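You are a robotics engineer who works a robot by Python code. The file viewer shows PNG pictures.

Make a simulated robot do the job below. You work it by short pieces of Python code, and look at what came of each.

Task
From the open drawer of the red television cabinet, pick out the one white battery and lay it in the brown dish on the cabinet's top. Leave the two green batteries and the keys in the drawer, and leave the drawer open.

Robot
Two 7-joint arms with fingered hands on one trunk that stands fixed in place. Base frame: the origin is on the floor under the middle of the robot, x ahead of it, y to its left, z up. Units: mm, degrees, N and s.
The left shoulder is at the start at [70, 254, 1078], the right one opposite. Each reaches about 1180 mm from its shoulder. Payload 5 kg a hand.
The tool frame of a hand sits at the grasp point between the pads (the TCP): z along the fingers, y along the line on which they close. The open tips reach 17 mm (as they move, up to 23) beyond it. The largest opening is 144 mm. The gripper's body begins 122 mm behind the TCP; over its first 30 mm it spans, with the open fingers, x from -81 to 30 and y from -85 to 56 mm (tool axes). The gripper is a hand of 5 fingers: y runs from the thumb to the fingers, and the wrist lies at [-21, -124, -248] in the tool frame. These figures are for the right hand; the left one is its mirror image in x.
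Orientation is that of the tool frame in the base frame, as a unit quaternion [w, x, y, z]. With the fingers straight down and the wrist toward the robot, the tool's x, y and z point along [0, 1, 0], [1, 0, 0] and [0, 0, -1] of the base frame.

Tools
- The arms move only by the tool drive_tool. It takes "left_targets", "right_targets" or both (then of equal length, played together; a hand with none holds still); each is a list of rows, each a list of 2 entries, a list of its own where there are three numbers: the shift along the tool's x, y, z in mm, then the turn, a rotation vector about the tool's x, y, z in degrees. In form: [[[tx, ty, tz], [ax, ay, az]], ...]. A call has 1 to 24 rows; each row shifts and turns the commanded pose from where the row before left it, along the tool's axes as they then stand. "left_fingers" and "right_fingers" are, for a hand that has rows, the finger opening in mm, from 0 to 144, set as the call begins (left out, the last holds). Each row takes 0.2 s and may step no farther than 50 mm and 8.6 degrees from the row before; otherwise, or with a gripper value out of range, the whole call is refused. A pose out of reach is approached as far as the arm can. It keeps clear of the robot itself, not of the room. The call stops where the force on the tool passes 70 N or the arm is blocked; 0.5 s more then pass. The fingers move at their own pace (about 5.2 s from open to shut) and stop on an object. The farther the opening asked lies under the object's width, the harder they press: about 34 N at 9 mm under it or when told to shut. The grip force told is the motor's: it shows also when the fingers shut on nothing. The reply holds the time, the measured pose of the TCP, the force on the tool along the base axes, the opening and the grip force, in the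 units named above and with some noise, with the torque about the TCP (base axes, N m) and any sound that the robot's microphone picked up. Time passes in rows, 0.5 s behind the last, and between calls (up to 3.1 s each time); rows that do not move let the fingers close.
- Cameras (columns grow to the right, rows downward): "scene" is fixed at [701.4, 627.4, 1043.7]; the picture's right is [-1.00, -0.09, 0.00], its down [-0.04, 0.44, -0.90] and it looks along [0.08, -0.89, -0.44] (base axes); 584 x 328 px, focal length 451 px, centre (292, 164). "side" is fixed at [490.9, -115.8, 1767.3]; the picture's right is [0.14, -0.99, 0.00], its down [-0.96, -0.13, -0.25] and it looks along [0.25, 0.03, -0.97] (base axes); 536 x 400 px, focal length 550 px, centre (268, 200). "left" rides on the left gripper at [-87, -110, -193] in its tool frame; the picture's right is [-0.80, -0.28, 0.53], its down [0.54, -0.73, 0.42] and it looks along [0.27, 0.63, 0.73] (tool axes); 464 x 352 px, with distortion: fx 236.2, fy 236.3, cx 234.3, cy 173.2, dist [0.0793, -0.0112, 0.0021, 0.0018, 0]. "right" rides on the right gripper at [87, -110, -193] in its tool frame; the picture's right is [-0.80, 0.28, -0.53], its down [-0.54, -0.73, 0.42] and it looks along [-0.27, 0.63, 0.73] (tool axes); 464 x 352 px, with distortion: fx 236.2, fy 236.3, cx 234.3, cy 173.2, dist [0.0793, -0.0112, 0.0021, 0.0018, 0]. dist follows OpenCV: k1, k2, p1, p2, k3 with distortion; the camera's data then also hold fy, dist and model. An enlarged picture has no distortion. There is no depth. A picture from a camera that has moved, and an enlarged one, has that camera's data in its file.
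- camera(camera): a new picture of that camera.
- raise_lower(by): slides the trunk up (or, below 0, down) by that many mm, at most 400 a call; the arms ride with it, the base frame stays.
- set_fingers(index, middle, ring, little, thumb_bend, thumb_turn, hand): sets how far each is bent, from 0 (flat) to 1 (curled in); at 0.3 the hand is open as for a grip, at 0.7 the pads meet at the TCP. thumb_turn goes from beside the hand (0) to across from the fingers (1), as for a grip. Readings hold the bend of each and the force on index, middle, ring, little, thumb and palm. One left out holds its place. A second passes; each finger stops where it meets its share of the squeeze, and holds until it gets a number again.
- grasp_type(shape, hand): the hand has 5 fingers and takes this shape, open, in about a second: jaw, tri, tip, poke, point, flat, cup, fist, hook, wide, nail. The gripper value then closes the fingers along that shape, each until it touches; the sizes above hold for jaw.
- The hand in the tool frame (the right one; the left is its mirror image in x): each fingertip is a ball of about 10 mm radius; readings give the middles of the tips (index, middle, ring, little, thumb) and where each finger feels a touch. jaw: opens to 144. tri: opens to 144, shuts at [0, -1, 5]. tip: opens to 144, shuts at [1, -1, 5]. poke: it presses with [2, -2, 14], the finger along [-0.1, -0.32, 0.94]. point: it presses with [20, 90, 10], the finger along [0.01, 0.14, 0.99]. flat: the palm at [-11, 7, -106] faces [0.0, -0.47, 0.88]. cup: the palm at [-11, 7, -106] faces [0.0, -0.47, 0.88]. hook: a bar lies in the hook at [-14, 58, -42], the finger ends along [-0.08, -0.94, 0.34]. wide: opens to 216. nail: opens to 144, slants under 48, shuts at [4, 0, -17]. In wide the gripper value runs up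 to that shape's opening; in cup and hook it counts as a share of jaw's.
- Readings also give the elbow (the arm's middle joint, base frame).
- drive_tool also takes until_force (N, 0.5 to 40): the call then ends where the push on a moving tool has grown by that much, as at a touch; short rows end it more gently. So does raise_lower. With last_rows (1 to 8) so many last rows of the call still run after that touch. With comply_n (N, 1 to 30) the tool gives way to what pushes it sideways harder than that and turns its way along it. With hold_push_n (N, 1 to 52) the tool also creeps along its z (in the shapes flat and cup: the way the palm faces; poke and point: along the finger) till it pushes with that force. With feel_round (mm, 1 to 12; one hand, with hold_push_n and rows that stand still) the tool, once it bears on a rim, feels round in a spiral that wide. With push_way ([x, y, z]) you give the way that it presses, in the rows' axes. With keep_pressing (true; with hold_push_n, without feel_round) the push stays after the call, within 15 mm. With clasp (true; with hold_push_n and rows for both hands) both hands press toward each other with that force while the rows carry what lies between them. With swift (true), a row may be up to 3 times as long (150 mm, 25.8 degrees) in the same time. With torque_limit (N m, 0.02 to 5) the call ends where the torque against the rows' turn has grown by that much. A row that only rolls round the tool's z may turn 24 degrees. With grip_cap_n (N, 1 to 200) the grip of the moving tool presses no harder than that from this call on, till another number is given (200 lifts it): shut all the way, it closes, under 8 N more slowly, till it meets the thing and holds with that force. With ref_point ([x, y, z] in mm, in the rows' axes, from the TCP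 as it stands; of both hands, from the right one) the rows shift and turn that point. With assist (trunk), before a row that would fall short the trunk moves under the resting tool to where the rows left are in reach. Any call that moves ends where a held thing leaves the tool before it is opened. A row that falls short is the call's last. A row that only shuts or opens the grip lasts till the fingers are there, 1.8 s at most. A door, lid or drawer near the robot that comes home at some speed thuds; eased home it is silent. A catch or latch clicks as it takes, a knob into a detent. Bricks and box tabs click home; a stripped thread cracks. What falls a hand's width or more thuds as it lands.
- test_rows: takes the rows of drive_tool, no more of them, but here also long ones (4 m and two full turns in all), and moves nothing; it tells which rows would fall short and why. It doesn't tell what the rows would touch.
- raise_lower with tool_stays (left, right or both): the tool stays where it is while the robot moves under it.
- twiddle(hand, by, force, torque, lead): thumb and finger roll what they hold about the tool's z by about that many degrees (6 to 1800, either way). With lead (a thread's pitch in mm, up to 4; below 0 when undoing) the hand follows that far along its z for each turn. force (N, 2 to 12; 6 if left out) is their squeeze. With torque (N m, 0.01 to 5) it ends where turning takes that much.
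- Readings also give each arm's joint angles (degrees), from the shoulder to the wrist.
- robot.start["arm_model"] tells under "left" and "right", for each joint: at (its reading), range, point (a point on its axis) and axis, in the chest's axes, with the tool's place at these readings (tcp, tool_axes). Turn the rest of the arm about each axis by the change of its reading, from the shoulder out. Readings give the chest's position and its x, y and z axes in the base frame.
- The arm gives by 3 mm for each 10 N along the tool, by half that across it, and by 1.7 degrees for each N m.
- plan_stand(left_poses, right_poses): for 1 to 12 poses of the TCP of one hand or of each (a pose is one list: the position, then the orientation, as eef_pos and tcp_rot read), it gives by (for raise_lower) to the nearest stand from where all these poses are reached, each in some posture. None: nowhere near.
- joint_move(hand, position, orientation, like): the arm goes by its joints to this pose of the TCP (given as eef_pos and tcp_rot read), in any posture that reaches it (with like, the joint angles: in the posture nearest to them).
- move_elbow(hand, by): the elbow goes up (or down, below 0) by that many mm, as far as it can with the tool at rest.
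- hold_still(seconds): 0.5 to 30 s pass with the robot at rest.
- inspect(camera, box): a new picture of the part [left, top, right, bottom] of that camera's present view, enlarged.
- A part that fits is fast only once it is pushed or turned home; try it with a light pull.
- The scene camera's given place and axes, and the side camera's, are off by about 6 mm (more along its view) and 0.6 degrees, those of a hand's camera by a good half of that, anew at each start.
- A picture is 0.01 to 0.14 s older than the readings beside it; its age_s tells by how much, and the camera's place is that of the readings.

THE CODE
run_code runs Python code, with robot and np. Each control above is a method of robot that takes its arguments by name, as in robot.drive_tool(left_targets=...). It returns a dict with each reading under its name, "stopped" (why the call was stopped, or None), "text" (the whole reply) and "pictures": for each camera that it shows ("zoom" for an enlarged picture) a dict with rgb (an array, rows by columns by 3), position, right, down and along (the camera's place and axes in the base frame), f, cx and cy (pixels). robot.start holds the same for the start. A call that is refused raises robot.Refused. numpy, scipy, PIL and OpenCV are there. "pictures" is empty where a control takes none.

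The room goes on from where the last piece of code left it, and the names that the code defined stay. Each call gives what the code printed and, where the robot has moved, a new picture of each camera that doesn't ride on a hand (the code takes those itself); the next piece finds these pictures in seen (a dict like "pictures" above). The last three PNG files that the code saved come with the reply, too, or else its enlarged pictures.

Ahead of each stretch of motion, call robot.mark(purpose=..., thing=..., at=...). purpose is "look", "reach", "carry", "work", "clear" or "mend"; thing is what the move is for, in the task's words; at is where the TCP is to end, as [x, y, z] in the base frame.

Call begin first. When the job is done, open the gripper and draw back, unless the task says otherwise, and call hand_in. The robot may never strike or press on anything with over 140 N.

Request:
begin()

```text
The code runs in /workdir/runs/start0.
t: 0.0
left_eef_pos: [794.7, 225.6, 822.4]
left_tcp_rot: [-0.001, 0.707, 0.707, 0.0]
left_contact_force: [0.0, 0.3, -0.1]
left_wrist_torque: [0.02, 0.0, -0.05]
left_opening: 143.5
left_gripper_force: 0.0
left_shape: jaw
left_bend: [0.3, 0.3, 0.3, 0.3, 0.3, 0.97]
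left_finger forces: [0.1, 0.0, 0.1, 0.1, 0.0, 0.0]
left_fingertips: [[-9.3, 81.0, 5.3], [16.3, 82.0, 5.8], [39.1, 83.0, -0.3], [61.0, 80.1, -26.6], [0.6, -83.1, 2.5]]
left_joint angles: [40.8, 14.0, -12.7, 106.7, 15.1, -106.6, 16.6]
left_elbow: [393.8, 358.9, 755.5]
right_eef_pos: [727.8, -397.4, 733.2]
right_tcp_rot: [-0.001, 0.707, 0.707, 0.0]
right_contact_force: [-0.2, 0.3, 0.0]
right_wrist_torque: [-0.01, 0.01, 0.02]
right_opening: 143.7
right_gripper_force: 0.0
right_shape: jaw
right_bend: [0.3, 0.3, 0.3, 0.3, 0.3, 0.97]
right_finger forces: [0.1, 0.0, 0.1, 0.0, 0.0, 0.0]
right_fingertips: [[8.3, 81.6, 5.1], [-15.8, 81.5, 5.6], [-38.7, 83.3, 0.5], [-60.4, 79.7, -25.6], [-0.5, -82.9, 2.4]]
right_joint angles: [26.6, 47.5, -16.2, 112.3, 40.4, -84.3, 27.2]
right_elbow: [244.6, -589.8, 802.3]
trunk travel left (down, up): [-175.0, 765.0]
chest position: [5.5, -1.8, 1077.5]
chest axes: [[1.0, -0.0002, -0.0055], [0.0002, 1.0, 0.0011], [0.0055, -0.0011, 1.0]]
at 0 s; pictures: scene, side
```

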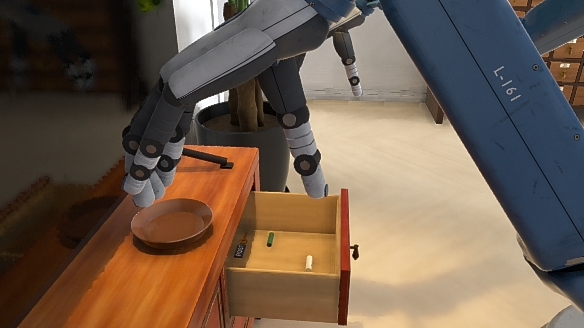

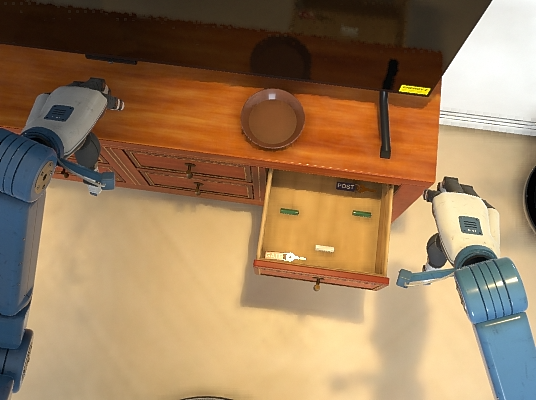

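```python
print(robot.start.keys())
print(robot.start['arm_model'])
from PIL import Image
a=robot.inspect(camera='side',box=[240,160,410,300])
b=robot.inspect(camera='scene',box=[210,170,380,328])
c=robot.inspect(camera='side',box=[225,75,325,160])
for n,r in zip('abc',[a,b,c]):
    p=r['pictures']['zoom']; print({k:v for k,v in p.items() if k!='rgb'},p['rgb'].shape)
    Image.fromarray(p['rgb']).save(n+'.png')
```

```text
dict_keys(['stopped', 'text', 't', 'left_eef_pos', 'left_tcp_rot', 'left_contact_force', 'left_wrist_torque', 'left_opening', 'left_gripper_force', 'left_shape', 'left_bend', 'left_finger forces', 'left_fingertips', 'left_joint angles', 'left_elbow', 'right_eef_pos', 'right_tcp_rot', 'right_contact_force', 'right_wrist_torque', 'right_opening', 'right_gripper_force', 'right_shape', 'right_bend', 'right_finger forces', 'right_fingertips', 'right_joint angles', 'right_elbow', 'trunk travel left (down, up)', 'chest position', 'chest axes', 'pictures', 'arm_model'])
{'left': {'at': [40.83, 14.0, -12.69, 106.65, 15.07, -106.58, 16.59], 'range': [[-66.0, 170.0], [-23.0, 147.0], [-147.0, 147.0], [2.0, 144.0], [-164.0, 164.0], [-115.0, 115.0], [-172.0, 172.0]], 'point': [[64.1, 172.9, 0.6], [64.1, 254.9, 0.5], [153.7, 288.8, -102.1], [389.9, 360.3, -320.4], [495.8, 328.6, -230.3], [658.7, 248.5, 0.7], [692.2, 248.4, -42.9]], 'axis': [[0.0, -1.0, 0.0011], [0.7531, 0.0007, 0.6579], [-0.6384, -0.241, 0.731], [-0.0101, -0.947, -0.3211], [-0.5544, 0.2726, -0.7863], [-0.2262, -0.9586, -0.1728], [-0.6095, 0.0009, 0.7928]], 'slides': [False, False, False, False, False, False, False], 'tcp': [785.4, 226.9, -246.3], 'tool_axes': [[-0.0001, 1.0, -0.0012], [1.0, 0.0001, 0.0096], [0.0096, -0.0012, -1.0]]}, 'right': {'at': [26.64, 47.53, -16.21, 112.3, 40.37, -84.32, 27.16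], 'range': [[-66.0, 170.0], [-23.0, 147.0], [-147.0, 147.0], [2.0, 144.0], [-164.0, 164.0], [-115.0, 115.0], [-172.0, 172.0]], 'point': [[64.1, -170.5, 1.0], [64.1, -252.5, 1.1], [107.1, -356.2, -83.3], [240.7, -591.4, -271.4], [368.7, -550.0, -223.9], [592.6, -416.4, -88.5], [626.1, -416.5, -132.1]], 'axis': [[0.0, -1.0, 0.0011], [-0.8914, -0.0005, -0.4532], [0.306, -0.7383, -0.6011], [-0.0722, -0.6475, 0.7586], [0.7622, 0.4548, 0.4607], [0.3617, -0.8894, 0.2796], [0.6098, -0.0011, -0.7926]], 'slides': [False, False, False, False, False, False, False], 'tcp': [719.4, -395.5, -335.6], 'tool_axes': [[0.0, 1.0, -0.0014], [1.0, 0.0, 0.01], [0.01, -0.0014, -0.9999]]}}
{'position': array([ 490.9, -115.8, 1767.3]), 'right': array([ 0.1363, -0.9907,  0.    ]), 'down': array([-0.959 , -0.1319, -0.2509]), 'along': array([ 0.2486,  0.0342, -0.968 ]), 'f': 1570.0, 'cx': 105.1, 'cy': 114.3, 'age_s': 0.075} (400, 536, 3)
{'position': array([ 701.4,  627.4, 1043.7]), 'right': array([-0.9956, -0.094 ,  0.    ]), 'down': array([-0.0416,  0.4406, -0.8967]), 'along': array([ 0.0843, -0.8928, -0.4426]), 'f': 935.4, 'cx': 285.8, 'cy': -12.5, 'age_s': 0.108} (328, 584, 3)
{'position': array([ 490.9, -115.8, 1767.3]), 'right': array([ 0.1363, -0.9907,  0.    ]), 'down': array([-0.959 , -0.1319, -0.2509]), 'along': array([ 0.2486,  0.0342, -0.968 ]), 'f': 2585.9, 'cx': 235.1, 'cy': 588.2, 'age_s': 0.075} (400, 536, 3)
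at 0 s; pictures: a.png, b.png, c.png
```

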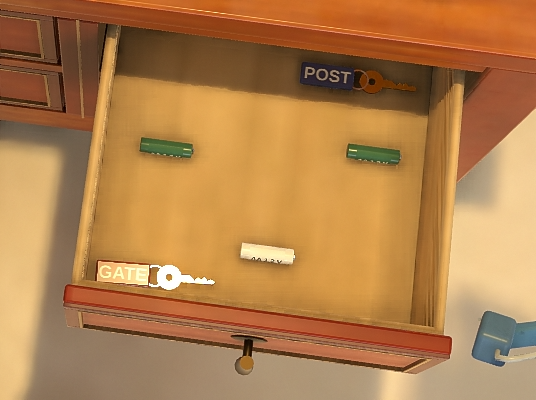

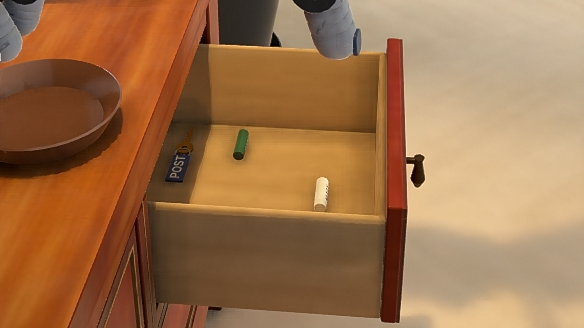

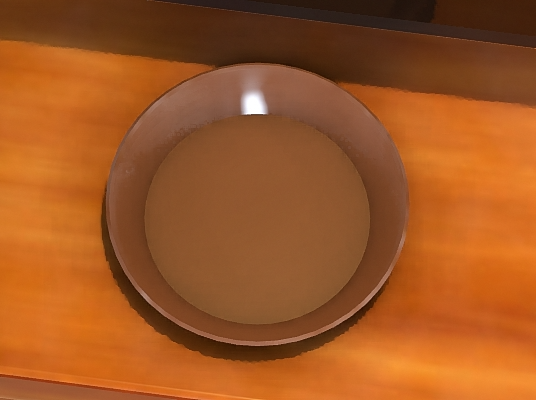

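```python
A=a['pictures']['zoom'];B=b['pictures']['zoom'];C=c['pictures']['zoom']
def ray(p,u,v):
    d=np.array(p['along'])+(u-p['cx'])/p['f']*np.array(p['right'])+(v-p['cy'])/p['f']*np.array(p['down'])
    return np.array(p['position'],float),d/np.linalg.norm(d)
def tri(*obs):
    M=np.zeros((3,3));q=np.zeros(3);rs=[ray(*o) for o in obs]
    for o,d in rs:
        P=np.eye(3)-np.outer(d,d);M+=P;q+=P@o
    x=np.linalg.solve(M,q)
    return x.round(1),[round(float(np.linalg.norm(np.cross(x-o,d))),1) for o,d in rs]
def onz(p,u,v,z):
    o,d=ray(p,u,v);return (o+d*(z-o[2])/d[2]).round(1)
def proj(p,x):
    d=np.array(x)-p['position'];z=d@p['along']
    return np.array([p['cx']+p['f']*(d@p['right'])/z,p['cy']+p['f']*(d@p['down'])/z])
print('white',tri((A,267.5,254),(B,321,193)))
print('green R',tri((A,373,154),(B,241,144)))
print('post',tri((A,327,76),(B,178,167)))
print('front top corner L',tri((A,65,287),(B,388,208)))
print('front top corner R',tri((A,451,337),(B,388,39)))
print('front top corner L outer',tri((A,65,303),(B,407,208)))
print('front top corner R outer',tri((A,450,355),(B,403,39)))
print('side wall L front top',tri((A,78,283),(B,382,218)))
print('side wall R front top',tri((A,439,330),(B,382,55)))
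d=robot.inspect(camera='side',box=[295,225,355,275])
e=robot.inspect(camera='scene',box=[270,240,360,290])
f=robot.inspect(camera='scene',box=[115,180,235,265])
for n,r in zip('def',[d,e,f]):
    p=r['pictures']['zoom']; print({k:v for k,v in p.items() if k!='rgb'},p['rgb'].shape)
    Image.fromarray(p['rgb']).save(n+'.png')
D=d['pictures']['zoom'];E=e['pictures']['zoom'];F=f['pictures']['zoom']
```

```text
white (array([ 742.5, -229.6,  358.4]), [0.7, 0.7])
green R (array([ 847.5, -315.6,  358.1]), [1.5, 1.5])
post (array([ 917. , -266.4,  355.2]), [1.5, 1.5])
front top corner L (array([671.5, -57.8, 482.9]), [0.5, 0.5])
front top corner R (array([ 672.1, -375.1,  482.8]), [1.3, 1.3])
front top corner L outer (array([656.3, -59.4, 483.5]), [1.6, 1.6])
front top corner R outer (array([ 655.6, -375. ,  484.2]), [2.9, 2.9])
side wall L front top (array([677.6, -67. , 463.5]), [1.0, 1.0])
side wall R front top (array([ 678.9, -368.6,  463.7]), [1.6, 1.6])
{'position': array([ 490.9, -115.8, 1767.3]), 'right': array([ 0.1363, -0.9907,  0.    ]), 'down': array([-0.959 , -0.1319, -0.2509]), 'along': array([ 0.2486,  0.0342, -0.968 ]), 'f': 4396.0, 'cx': -188.0, 'cy': -200.0, 'age_s': 0.075} (400, 536, 3)
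{'position': array([ 701.4,  627.4, 1043.7]), 'right': array([-0.9956, -0.094 ,  0.    ]), 'down': array([-0.0416,  0.4406, -0.8967]), 'along': array([ 0.0843, -0.8928, -0.4426]), 'f': 2923.8, 'cx': 142.8, 'cy': -491.4, 'age_s': 0.108} (328, 584, 3)
{'position': array([ 701.4,  627.4, 1043.7]), 'right': array([-0.9956, -0.094 ,  0.    ]), 'down': array([-0.0416,  0.4406, -0.8967]), 'along': array([ 0.0843, -0.8928, -0.4426]), 'f': 1738.7, 'cx': 743.5, 'cy': -61.7, 'age_s': 0.108} (328, 584, 3)
at 0 s; pictures: d.png, e.png, f.png
```

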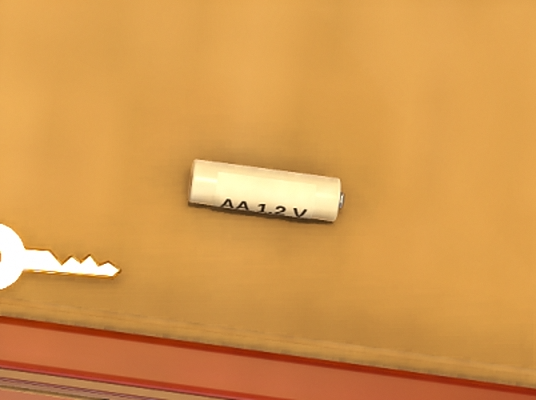

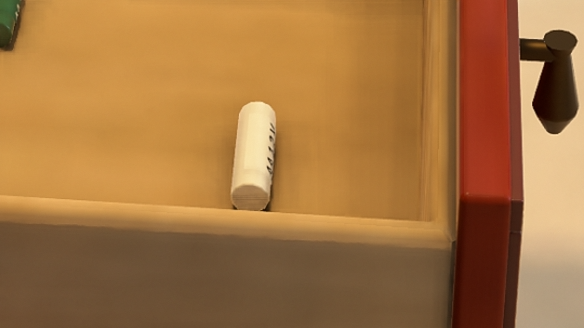

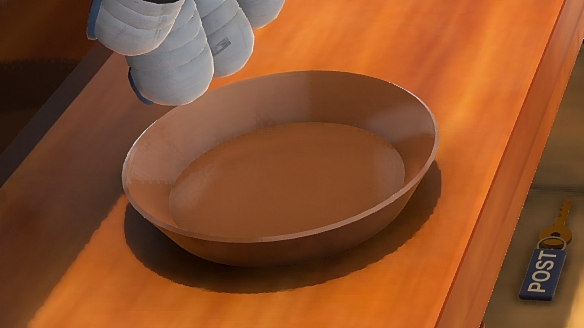

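```python
print('neg end',tri((D,191,182),(E,249.5,197)))
print('ends',onz(D,192,182,358),onz(D,339,201,358), onz(E,249.5,197,358),onz(E,257.5,116,358))
from scipy.optimize import least_squares
def fitcircle(obs,x0):
    def res(x):
        r=[]
        for p,pts in obs:
            for u,v in pts:
                o,d=ray(p,u,v);q=o+d*(x[2]-o[2])/d[2]
                r.append(np.hypot(q[0]-x[0],q[1]-x[1])-x[3])
        return r
    s=least_squares(res,x0);return s.x.round(1),np.round(s.fun,1)
print('rim',fitcircle([(C,[(106,205),(256,63),(409,210),(258,346),(150,105),(365,108),(150,306),(370,300)]),(F,[(122,178),(438,135),(310,70),(260,242),(200,93),(380,208),(160,226),(400,86)])],[930,-70,620,70]))
print('floor',fitcircle([(C,[(145,218),(257,114),(370,218),(258,324)]),(F,[(169,203),(405,168),(300,122),(220,141),(370,133)])],[930,-70,600,55]))
for z in (580,590,600,610):
    print(z,'top edge',onz(A,110,17,z),onz(A,530,59,z),onz(C,0,376,z),onz(C,230,399,z),onz(F,565,0,z),onz(F,440,328,z))
S=robot.start['pictures']['side'];SC=robot.start['pictures']['scene']
print('corner',tri((S,436,180),(SC,258,148)))
print('foot',tri((S,385,156),(SC,231,165)))
print('floor corner front right',onz(B,376,133,351), 'side wall R back',onz(A,457,72,463),onz(A,114,27,463))
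print('front inner wall top', onz(E,430,200,463),onz(E,428,50,463),onz(E,455,200,463), onz(D,268,338,463),onz(D,268,347,483))
print('left green',onz(A,166,149,358),'gate key tip',onz(A,215,282,353), 'key post tip',onz(A,417,89,353))
g=robot.inspect(camera='side',box=[200,0,500,220]);G=g['pictures']['zoom'];Image.fromarray(G['rgb']).save('g.png')
h=robot.camera(camera='right');H=h['pictures']['right'];Image.fromarray(H['rgb']).save('h.png')
i=robot.camera(camera='left');I=i['pictures']['left'];Image.fromarray(I['rgb']).save('i.png')
print({k:v for k,v in H.items() if k!='rgb'})
```

```text
neg end (array([ 742.3, -205. ,  357.3]), [0.8, 0.8])
ends [ 743.  -205.4  358. ] [ 743.3 -253.2  358. ] [ 741.4 -203.9  358. ] [ 741.3 -250.3  358. ]
rim (array([991. , -57.9, 579.9,  74.8]), array([-0.4,  1.3,  0.2, -1. ,  0.5, -0.1, -0.2, -0.4, -1.6,  0.3,  0.1,
        0.8, -0.2,  0.6, -0.4,  0.5]))
floor (array([973.1, -57.4, 610.2,  56.8]), array([ -5.7,  -4.7,   0.1,  -0.7,  39. ,  24.7, -35.3,  -7.1, -10.4]))
580 top edge [875.4 -66.8 580. ] [ 886.1 -399.6  580. ] [885.5  53.5 580. ] [889.1 -58.5 580. ] [ 882.3 -220.5  580. ] [880.6  67.1 580. ]
590 top edge [872.2 -67.2 590. ] [ 882.8 -397.2  590. ] [882.2  52.1 590. ] [885.8 -59.  590. ] [ 878.4 -202.2  590. ] [876.8  79.2 590. ]
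600 top edge [868.9 -67.7 600. ] [ 879.4 -394.8  600. ] [878.9  50.6 600. ] [882.4 -59.5 600. ] [ 874.5 -183.9  600. ] [872.9  91.3 600. ]
610 top edge [865.7 -68.1 610. ] [ 876.1 -392.4  610. ] [875.6  49.2 610. ] [879. -60. 610.] [ 870.6 -165.7  610. ] [869.  103.4 610. ]
corner (array([ 897.7, -449.4,  554.3]), [4.3, 4.3])
foot (array([ 940.4, -327.2,  561.3]), [1.3, 1.3])
floor corner front right [ 679.8 -364.3  351. ] side wall R back [ 904.7 -365.9  463. ] [904.7 -66.7 463. ]
front inner wall top [680.7 -80.3 463. ] [ 681.8 -155.3  463. ] [673.2 -81.  463. ] [ 680.8 -226.4  463. ] [ 675.2 -225.   483. ]
left green [ 827.7 -126.1  358. ] gate key tip [ 712.3 -185.8  353. ] key post tip [ 918.  -351.3  353. ]
{'position': array([ 618.4, -309.5,  925.7]), 'right': array([ 0.2849, -0.796 ,  0.5341]), 'down': array([-0.726 , -0.543 , -0.4221]), 'along': array([ 0.6259, -0.2675, -0.7325]), 'f': 236.2, 'cx': 234.3, 'cy': 173.2, 'fy': 236.3, 'dist': array([ 0.0793, -0.0112,  0.0021,  0.0018,  0.    ]), 'model': 'radial', 'age_s': 0.031}
at 0 s; pictures: g.png, h.png, i.png
```

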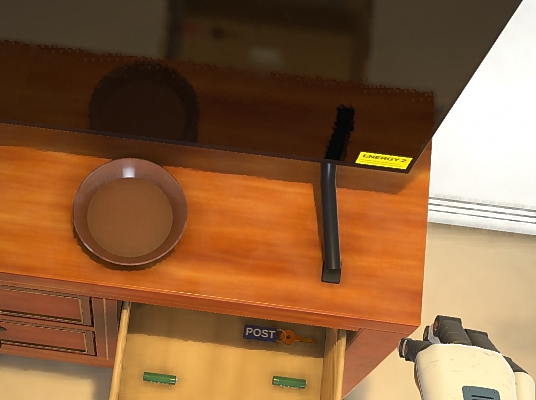

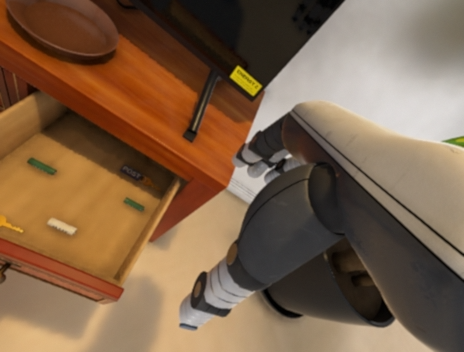

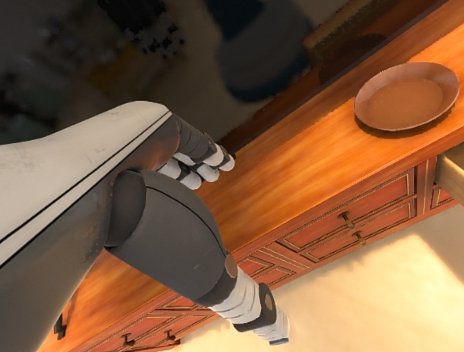

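```python
import cv2
from PIL import ImageDraw
from scipy.spatial.transform import Rotation as Rot
def ray(p,u,v):
    if 'dist' in p:
        K=np.array([[p['f'],0,p['cx']],[0,p['fy'],p['cy']],[0,0,1]])
        x,y=cv2.undistortPoints(np.array([[[u,v]]],float),K,np.array(p['dist']))[0,0]
    else: x,y=(u-p['cx'])/p['f'],(v-p['cy'])/p['f']
    d=np.array(p['along'])+x*np.array(p['right'])+y*np.array(p['down'])
    return np.array(p['position'],float),d/np.linalg.norm(d)
print('TV corner',tri((G,409,174),(H,252,98)))
print('batt',tri((A,267.5,254),(B,321,193),(H,62,226)))
print('foot',tri((G,331,281),(H,188,140)))
def Rq(q): return Rot.from_quat([q[1],q[2],q[3],q[0]]).as_matrix()
def qR(R):
    q=Rot.from_matrix(R).as_quat();return [q[3],q[0],q[1],q[2]]
def grid(p,pos,R,name,x=0,ys=range(-140,101,20),zs=range(-260,21,20),sc=2):
    im=Image.fromarray(p['rgb']);im=im.resize((im.width*sc,im.height*sc),Image.LANCZOS);dr=ImageDraw.Draw(im,'RGBA')
    P=lambda y,z: tuple(proj(p,np.array(pos)+R@np.array([x,y,z]))*sc)
    for y in ys:
        dr.line([P(y,zs[0]),P(y,zs[-1])],fill=(0,255,0,200 if y==0 else 90));dr.text(P(y,zs[-1]),str(y),fill=(255,0,255,255))
    for z in zs:
        dr.line([P(ys[0],z),P(ys[-1],z)],fill=(0,255,0,200 if z==0 else 90));dr.text(P(ys[0],z),str(z),fill=(255,0,255,255))
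    im.save(name)
j=robot.inspect(camera='scene',box=[90,0,450,225]);J=j['pictures']['zoom']
grid(J,robot.start['left_eef_pos'],Rq(robot.start['left_tcp_rot']),'j.png')
k=robot.inspect(camera='scene',box=[250,0,430,110]);K_=k['pictures']['zoom']
grid(K_,robot.start['right_eef_pos'],Rq(robot.start['right_tcp_rot']),'k.png')
l=robot.inspect(camera='side',box=[380,160,536,320]);Image.fromarray(l['pictures']['zoom']['rgb']).resize((1072,800)).save('l.png')
```

```text
TV corner (array([1060.1, -392.4,  644.9]), [5.0, 5.0])
batt (array([ 743.3, -227.7,  360.7]), [1.8, 1.8, 2.6])
foot (array([ 941.4, -328.1,  552.7]), [1.5, 1.5])
at 0 s; pictures: j.png, k.png, l.png
```

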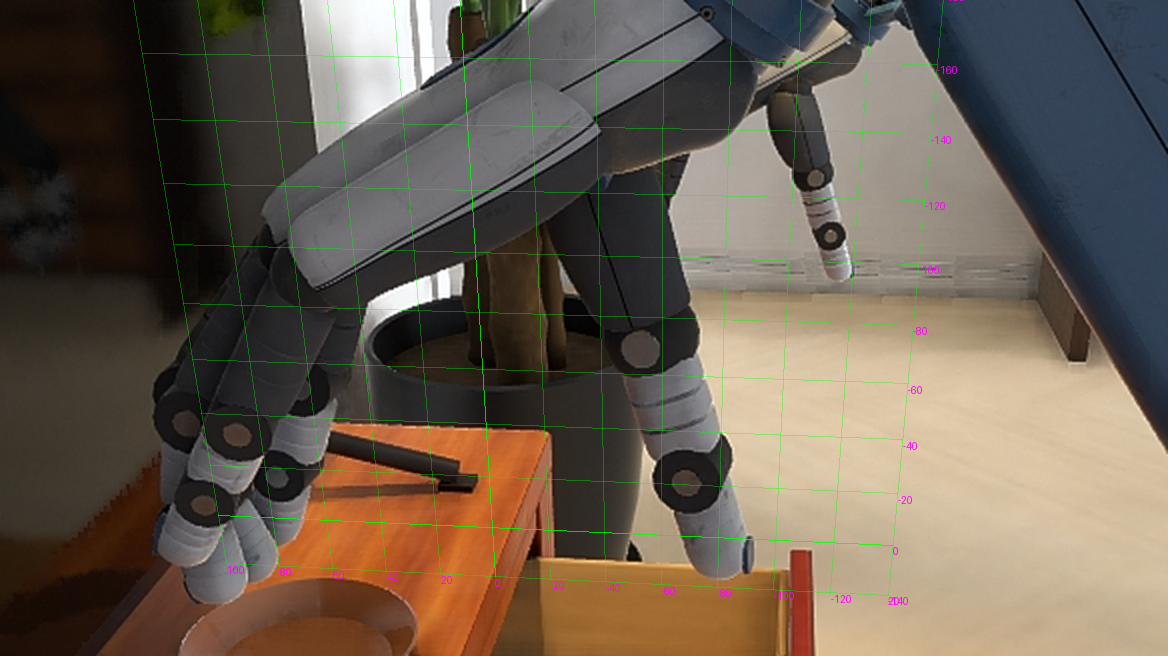

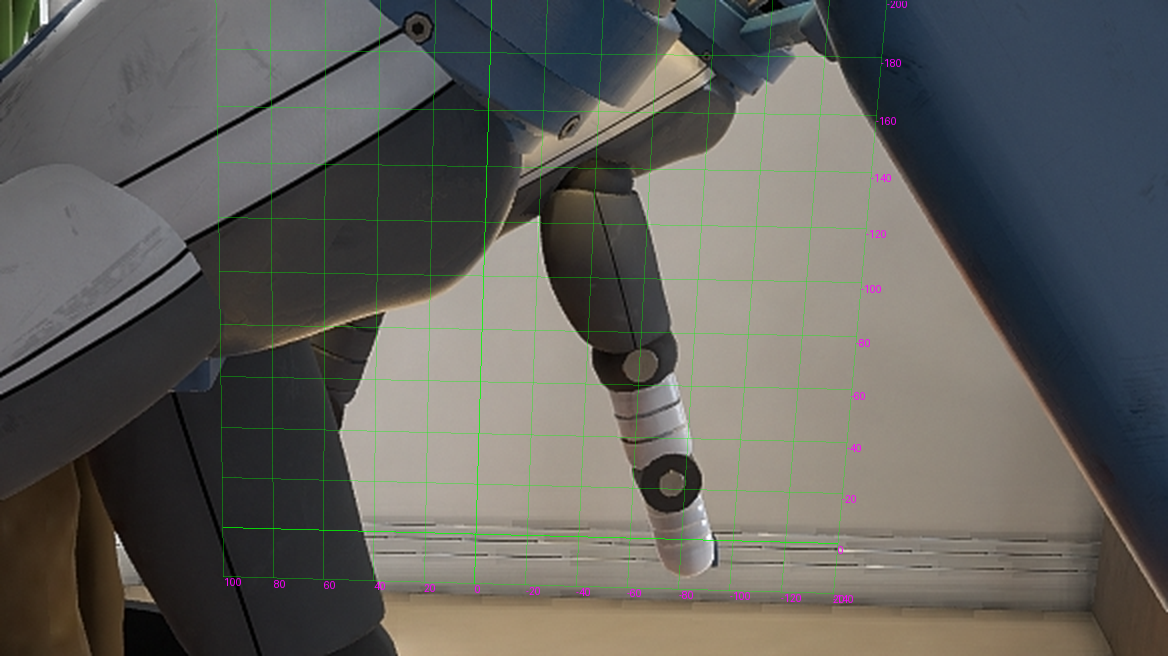

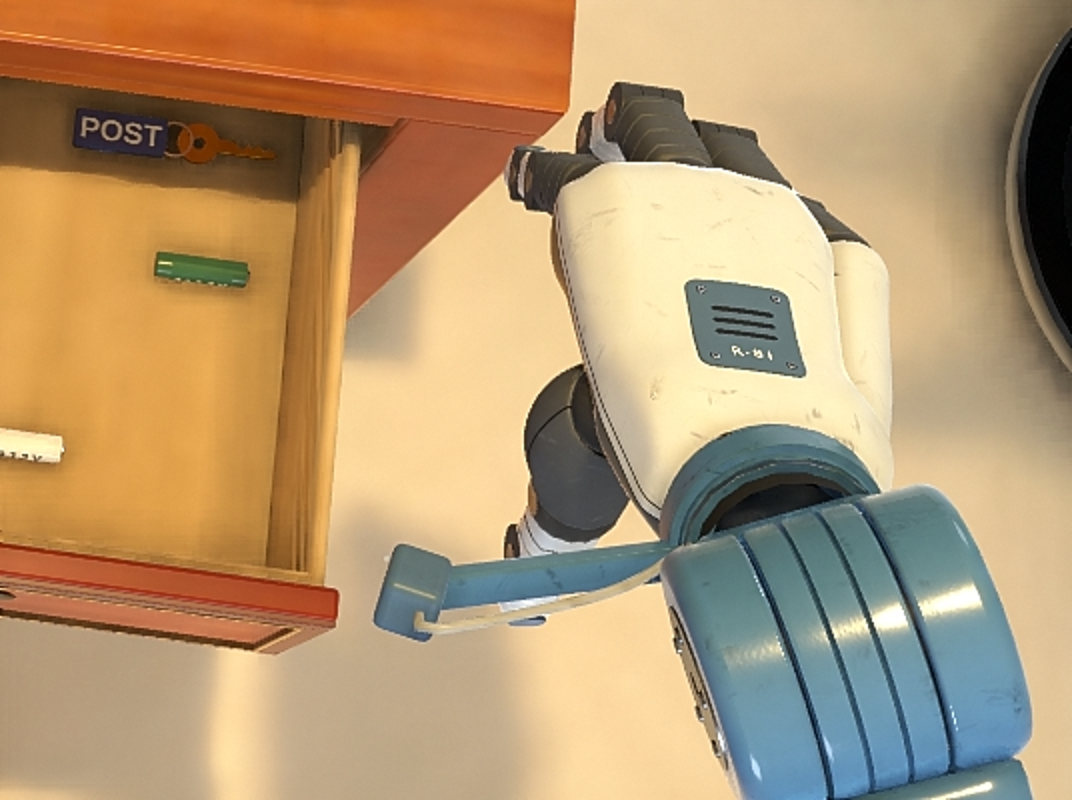

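```python
R0=np.array([[0,1,0],[1,0,0],[0,0,-1]],float)
def Rt(tilt=0,yaw=0): return Rot.from_euler('z',yaw,degrees=True).as_matrix()@Rot.from_euler('y',tilt,degrees=True).as_matrix()@R0
def rows_from(p,R,poses):
    out=[];p=np.array(p,float)
    for q,Q in poses:
        q=np.array(q,float)
        out.append([(R.T@(q-p)).round(3).tolist(),Rot.from_matrix(R.T@Q).as_rotvec(degrees=True).round(3).tolist()])
        p,R=q,Q
    return out
def bez(P,s):
    P=[np.array(x,float) for x in P]
    while len(P)>1: P=[(1-s)*a+s*b for a,b in zip(P[:-1],P[1:])]
    return P[0]
def curve(P,Ra,Rb,n):
    ss=np.linspace(0,1,400);pts=np.array([bez(P,s) for s in ss]);L=np.r_[0,np.cumsum(np.linalg.norm(np.diff(pts,axis=0),axis=1))]
    rv=Rot.from_matrix(Ra.T@Rb).as_rotvec();out=[]
    for k in range(1,n+1):
        t=k/n;e=t*t*(3-2*t)
        out.append((bez(P,np.interp(e*L[-1],L,ss)),Ra@Rot.from_rotvec(rv*e).as_matrix()))
    return out
def pose(r): return np.array(r['right_eef_pos'],float),Rq(r['right_tcp_rot'])
def show(r):
    print('stopped',r['stopped'],'t',r['t'])
    for k in r:
        if k.startswith('right_') or 'sound' in k: print(' ',k,r[k])
p,R=pose(robot.start)
path=curve([p,[745,-260,700],[746,-229,600],[745,-229,405]],R,Rt(6),24)
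for q,_ in path: print(q.round(0),end=' ')
print()
print(robot.test_rows(right_targets=rows_from(p,R,path))['text'])
print(robot.test_rows(right_targets=rows_from(p,R,[([745,-229,405],Rt(6)),([745,-229,345],Rt(6)),([760,-220,620],Rt(0)),([975,-58,630],Rt(-8)),([975,-58,555],Rt(-8))]))['text'])
for z in (620,630,645,660):
    print(z,onz(G,409,174,z),onz(G,0,123,z),onz(G,200,149,z),'| H',onz(H,252,98,z),onz(H,135,4,z),'| I',onz(I,225,150,z),onz(I,448,2,z))
print('dish floor', [ (z,onz(C,145,218,z),onz(C,370,218,z),onz(C,257,114,z),onz(C,258,324,z),onz(F,169,203,z),onz(F,405,168,z),onz(F,300,122,z)) for z in (553,558)])
```

```text
[ 728. -395.  733.] [ 729. -390.  731.] [ 730. -381.  729.] [ 731. -369.  725.] [ 733. -354.  719.] [ 735. -338.  711.] [ 737. -321.  701.] [ 739. -304.  688.] [ 741. -288.  671.] [ 742. -274.  652.] [ 743. -262.  630.] [ 744. -252.  606.] [ 745. -245.  582.] [ 745. -240.  557.] [ 745. -236.  533.] [ 745. -233.  510.] [ 745. -231.  489.] [ 745. -230.  469.] [ 745. -230.  451.] [ 745. -229.  435.] [ 745. -229.  422.] [ 745. -229.  413.] [ 745. -229.  407.] [ 745. -229.  405.] 
every row is in reach
right fingertips at the last pose, as now bent (base frame): [[824.0, -220.0, 392.0], [825.0, -245.0, 391.0], [827.0, -268.0, 397.0], [826.0, -289.0, 423.0], [661.0, -229.0, 411.0]]
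every row is in reach
right fingertips at the last pose, as now bent (base frame): [[1055.0, -48.0, 562.0], [1056.0, -73.0, 561.0], [1056.0, -96.0, 567.0], [1050.0, -118.0, 593.0], [892.0, -57.0, 541.0]]
620 [1073.2 -403.9  620. ] [1072.8  122.1  620. ] [1071.5 -137.2  620. ] | H [1097.4 -394.1  620. ] [1087.9 -110.4  620. ] | I [1103.  282.  620.] [1071.7 -199.8  620. ]
630 [1068.2 -401.3  630. ] [1067.7  120.   630. ] [1066.5 -137.   630. ] | H [1081.8 -391.4  630. ] [1072.6 -116.9  630. ] | I [1092.4  278.3  630. ] [1061.9 -191.3  630. ]
645 [1060.6 -397.6  645. ] [1060.1  116.9  645. ] [1058.9 -136.7  645. ] | H [1058.3 -387.2  645. ] [1049.5 -126.7  645. ] | I [1076.6  272.8  645. ] [1047.2 -178.4  645. ]
660 [1052.9 -393.8  660. ] [1052.5  113.8  660. ] [1051.3 -136.4  660. ] | H [1034.8 -383.1  660. ] [1026.5 -136.4  660. ] | I [1060.7  267.4  660. ] [1032.6 -165.6  660. ]
dish floor [(553, array([987.4,  -1.7, 553. ]), array([1002.9, -114. ,  553. ]), array([1051.5,  -50. ,  553. ]), array([939. , -65.7, 553. ]), array([1046.2,  -45.9,  553. ]), array([939.8, -86.5, 553. ]), array([1006.3, -123.5,  553. ])), (558, array([985.4,  -2.1, 558. ]), array([1000.8, -114. ,  558. ]), array([1049.1,  -50.2,  558. ]), array([937.2, -65.9, 558. ]), array([1042.7,  -39.1,  558. ]), array([937.4, -79.2, 558. ]), array([1003.2, -115.8,  558. ]))]
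at 0 s; pictures: scene, side
```

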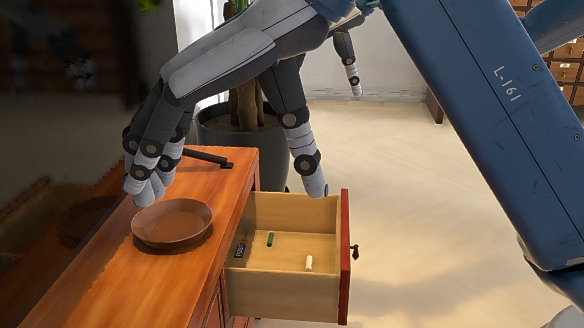

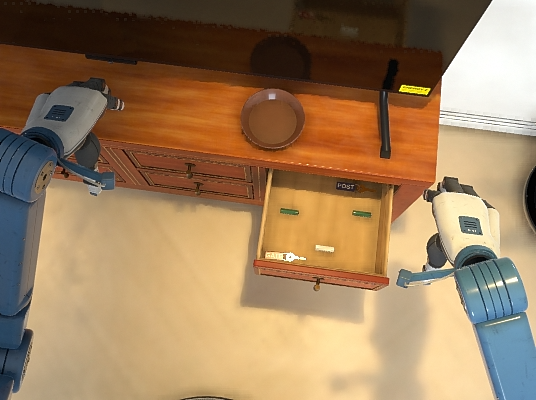

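```python
robot.mark(purpose='reach',thing='white battery',at=[743,-229,350])
r=robot.grasp_type(shape='nail',hand='right');show(r)
p,R=pose(r)
path=curve([p,[755,-260,700],[765,-229,600],[744,-231,398]],R,Rt(6),24)
r=robot.drive_tool(right_targets=rows_from(p,R,path),right_fingers=26);show(r)
def snap(cam,name,box=None,sc=2):
    q=(robot.inspect(camera=cam,box=box)['pictures']['zoom'] if box else robot.camera(camera=cam)['pictures'][cam])
    im=Image.fromarray(q['rgb']);im.resize((im.width*sc,im.height*sc),Image.LANCZOS).save(name);return q
H1=snap('right','h1.png')
B1=snap('scene','b1.png',[230,150,400,290])
A1=snap('side','a1.png',[240,160,410,300])
```

```text
stopped None t 0.9
  right_eef_pos [727.4, -396.4, 733.5]
  right_tcp_rot [-0.002, 0.707, 0.707, 0.0]
  right_contact_force [-0.4, 1.3, 0.0]
  right_wrist_torque [-0.02, -0.01, 0.01]
  right_opening 140.0
  right_gripper_force 0.0
  right_shape nail
  right_bend [0.32, 0.9, 0.92, 0.93, 0.31, 0.97]
  right_finger forces [0.0, 0.0, 0.0, 0.0, 0.0, 0.0]
  right_fingertips [[0.2, 76.0, 4.8], [-12.5, -5.2, -60.3], [-36.2, -11.0, -70.4], [-52.3, -12.3, -81.7], [-0.5, -82.9, 2.4]]
  right_joint angles [26.7, 47.5, -16.2, 112.4, 40.4, -84.4, 27.2]
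  right_elbow [244.6, -589.8, 802.3]
stopped None t 6.8
  right_eef_pos [744.4, -232.9, 399.3]
  right_tcp_rot [-0.035, 0.706, 0.707, -0.036]
  right_contact_force [0.1, 0.4, -0.1]
  right_wrist_torque [-0.01, 0.03, 0.0]
  right_opening 26.4
  right_gripper_force 0.1
  right_shape nail
  right_bend [0.72, 0.93, 0.95, 0.96, 0.48, 1.0]
  right_finger forces [0.0, 0.0, 0.0, 0.1, 0.2, 0.0]
  right_fingertips [[3.6, 23.7, -15.9], [-12.3, -5.7, -65.9], [-36.2, -9.8, -79.0], [-51.9, -12.0, -88.5], [4.1, -24.1, -18.6]]
  right_joint angles [21.6, 26.6, -35.1, 85.9, 17.1, -62.9, 32.6]
  right_elbow [253.7, -443.8, 689.9]
at 7 s; pictures: scene, side, h1.png, b1.png, a1.png
```

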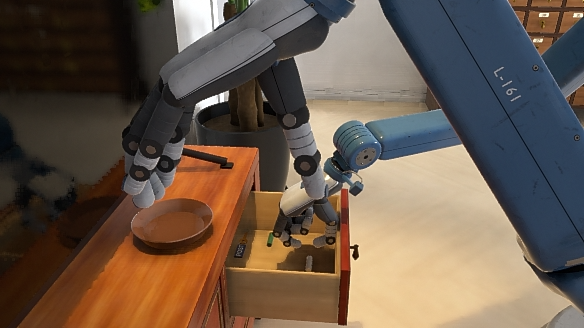

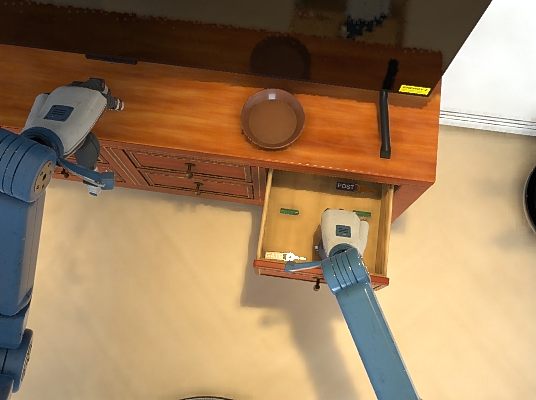

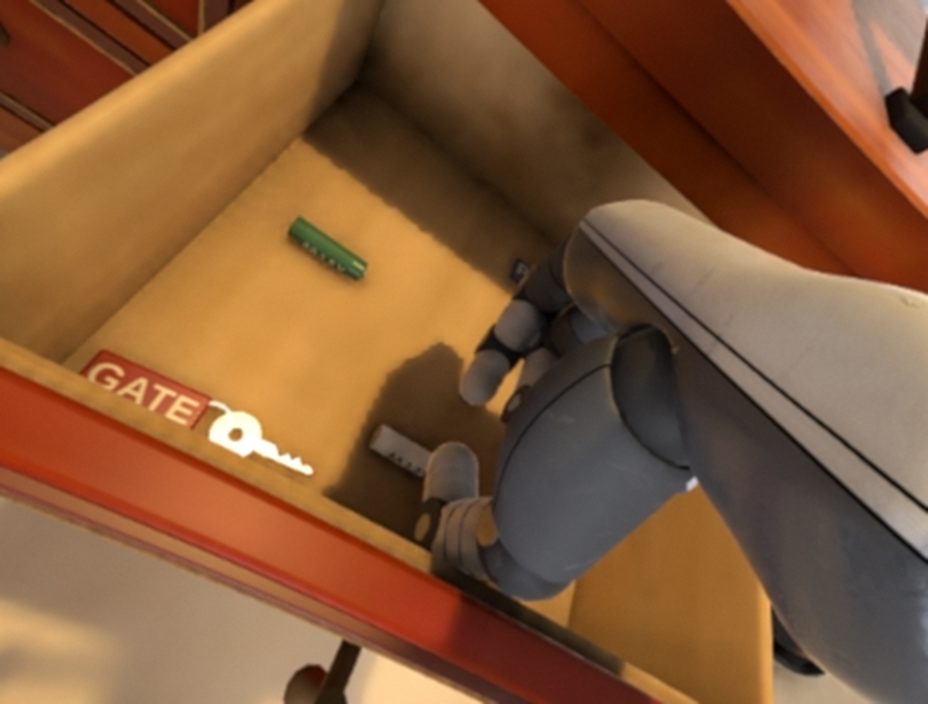

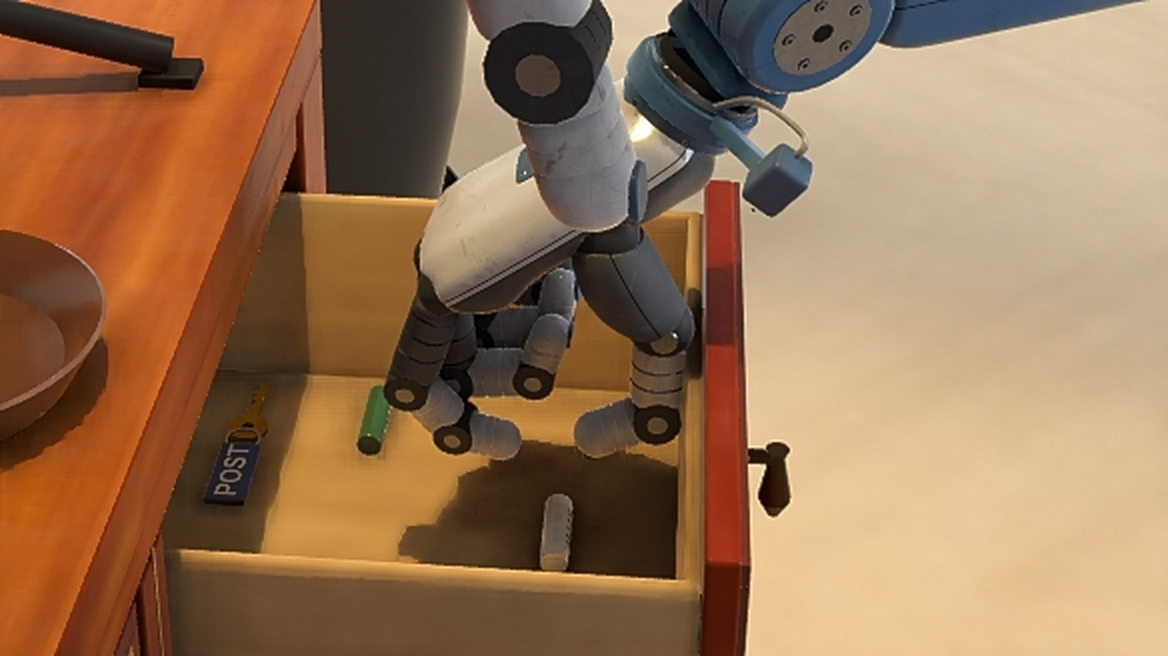

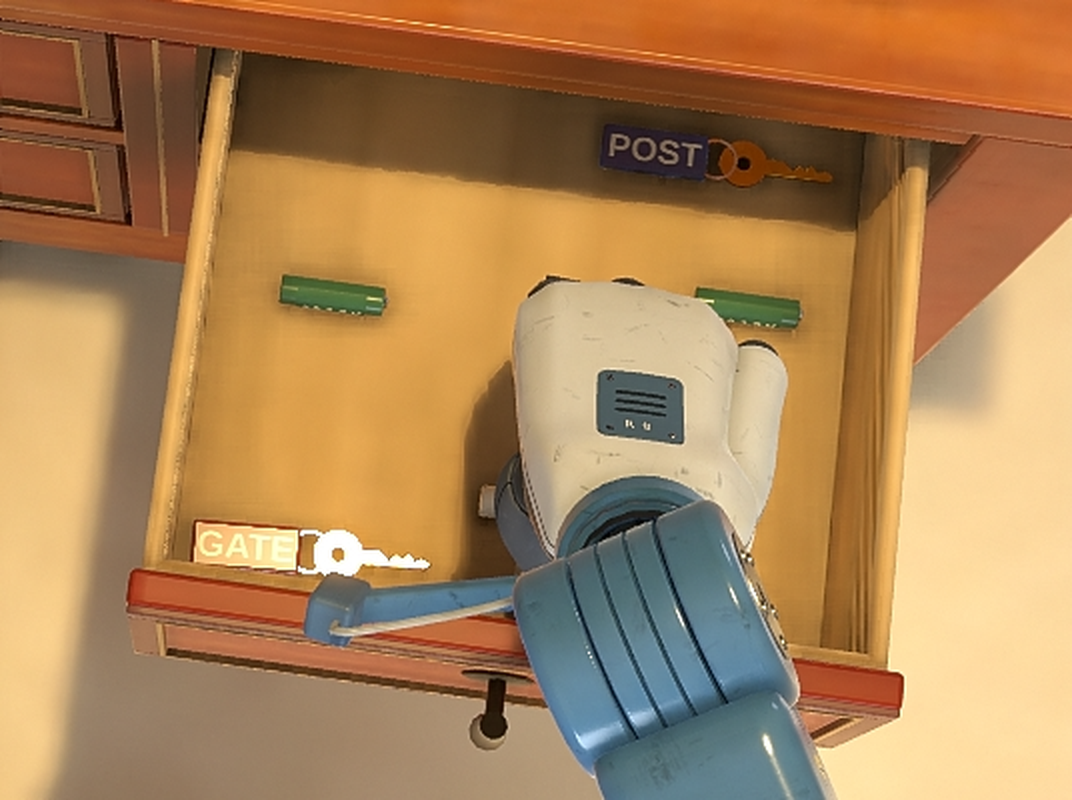

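```python
def proj(p,x):
    d=np.array(x)-p['position'];c=np.array([d@p['right'],d@p['down'],d@p['along']])
    if 'dist' in p:
        K=np.array([[p['f'],0,p['cx']],[0,p['fy'],p['cy']],[0,0,1]])
        return cv2.projectPoints(c[None],np.zeros(3),np.zeros(3),K,np.array(p['dist']))[0][0,0]
    return np.array([p['cx']+p['f']*c[0]/c[2],p['cy']+p['f']*c[1]/c[2]])
def ony(p,u,v,y):
    o,d=ray(p,u,v);return (o+d*(y-o[1])/d[1]).round(1)
p,R=pose(r)
tips=[p+R@np.array(t) for t in r['right_fingertips']]
for t in (tips[0],tips[4]): print(t.round(1),(2*proj(B1,t)).round(1),(2*proj(H1,t)).round(1))
print('index seen',tri((B1,500/2,439/2),(H1,477/2,388/2)),'thumb seen',tri((B1,596/2,436/2),(H1,454/2,465/2)))
print('neg end',tri((B1,555/2,557/2),(H1,378/2,438/2)),tri((D,191,182),(H1,378/2,438/2)),tri((H,50,222),(H1,378/2,438/2)))
print('green L',tri((A,166,149),(H1,327/2,248/2)),tri((H,41,166),(H1,327/2,248/2)))
print('key tip',tri((A,215,282),(H1,313/2,471/2)))
print('thumb knuckle',ony(B1,694/2,328/2,-225),ony(B1,681/2,420/2,-225),'heel',ony(B1,714/2,165/2,-240),ony(B1,700/2,190/2,-240))
print('wall',onz(B1,685/2,400/2,463),onz(B1,705/2,400/2,483))
H2=snap('right','h2.png',[165,160,285,290])
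B2=snap('scene','b2.png',[268,215,358,280])
```

```text
[ 769.6 -229.2  412.7] [501.7 438.7] [489.9 396.7]
[ 722.3 -228.8  420.2] [597.1 432.2] [463.9 483.2]
index seen (array([ 768.5, -220.1,  417.8]), [1.7, 1.7]) thumb seen (array([ 723.4, -218.4,  426.3]), [1.1, 1.1])
neg end (array([ 740.1, -199.2,  365.3]), [0.3, 0.3]) (array([ 746.4, -204.9,  343.9]), [1.4, 1.4]) (array([ 746.6, -203.5,  346.2]), [0.0, 0.0])
green L (array([ 827.3, -123.8,  357.6]), [2.4, 2.4]) (array([ 832.2, -120.4,  350.1]), [0.4, 0.4])
key tip (array([ 719., -186.,  321.]), [2.2, 2.2])
thumb knuckle [ 677.7 -225.   486.6] [ 681.6 -225.   433.1] heel [ 672.1 -240.   567.3] [ 678.  -240.   553.6]
wall [ 680.8 -199.3  463. ] [ 672.5 -171.7  483. ]
at 7 s; pictures: h2.png, b2.png
```

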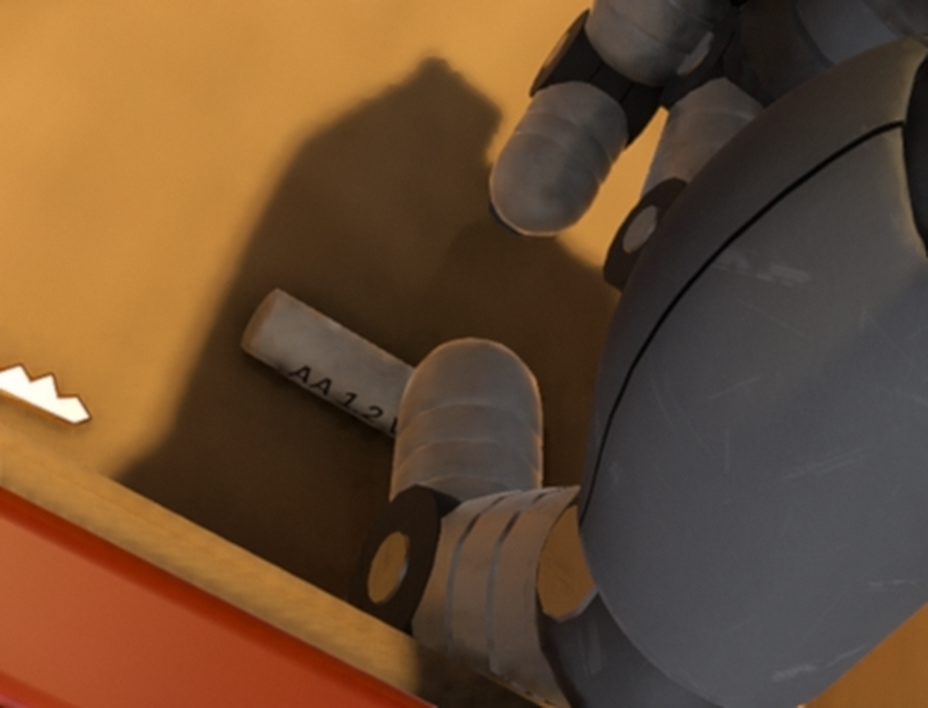

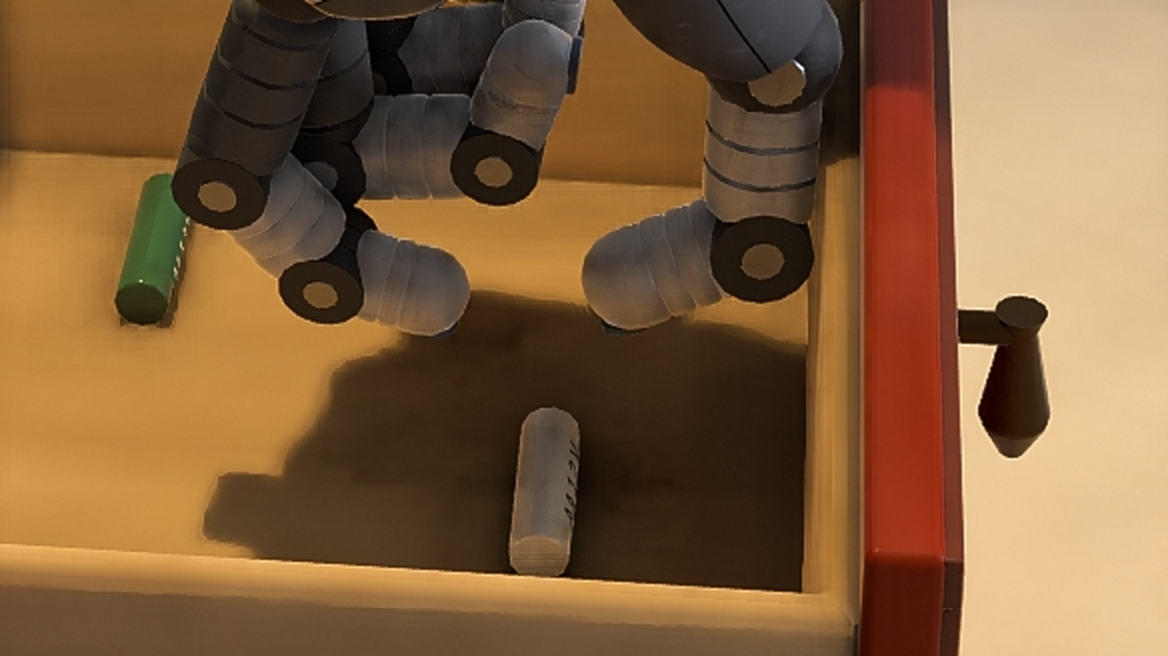

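```python
robot.mark(purpose='reach',thing='white battery',at=[743,-226,366])
r=robot.set_fingers(index=0.61,middle=0.61,thumb_bend=0.61,hand='right');show(r)
p,R=pose(r)
tips=[p+R@np.array(t) for t in r['right_fingertips']]
H3=snap('right','h3.png',[165,160,285,290])
B3=snap('scene','b3.png',[230,150,400,290])
for t in (tips[0],tips[1],tips[4]): print(t.round(1),(2*proj(B3,t)).round(1),(2*proj(H3,t)).round(1))
```

```text
stopped None t 8.1
  right_eef_pos [743.7, -232.2, 399.1]
  right_tcp_rot [-0.035, 0.706, 0.707, -0.036]
  right_contact_force [-0.7, 0.2, 0.3]
  right_mean force [0.04, -0.1, -0.18]
  right_wrist_torque [-0.03, 0.01, -0.04]
  right_opening 14.5
  right_gripper_force 0.0
  right_shape fingers
  right_bend [0.73, 0.79, 0.95, 0.96, 0.47, 1.0]
  right_finger forces [0.0, 0.1, 0.1, 0.0, 0.0, 0.1]
  right_fingertips [[7.4, 9.3, -6.2], [-14.4, 7.2, -34.0], [-36.2, -9.8, -79.0], [-51.9, -12.0, -88.5], [-4.6, -16.8, -3.4]]
  right_joint angles [21.6, 26.5, -35.1, 85.9, 17.1, -62.9, 32.6]
  right_elbow [253.1, -445.5, 689.2]
[ 753.6 -224.8  404.3] [532.9 459.8] [506.3 283.9]
[ 754.3 -246.5  432.2] [535.2 387.8] [697.2 309.1]
[ 727.3 -236.8  404.2] [586.9 448.4] [509.5 452.6]
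at 8 s; pictures: scene, side, h3.png, b3.png
```

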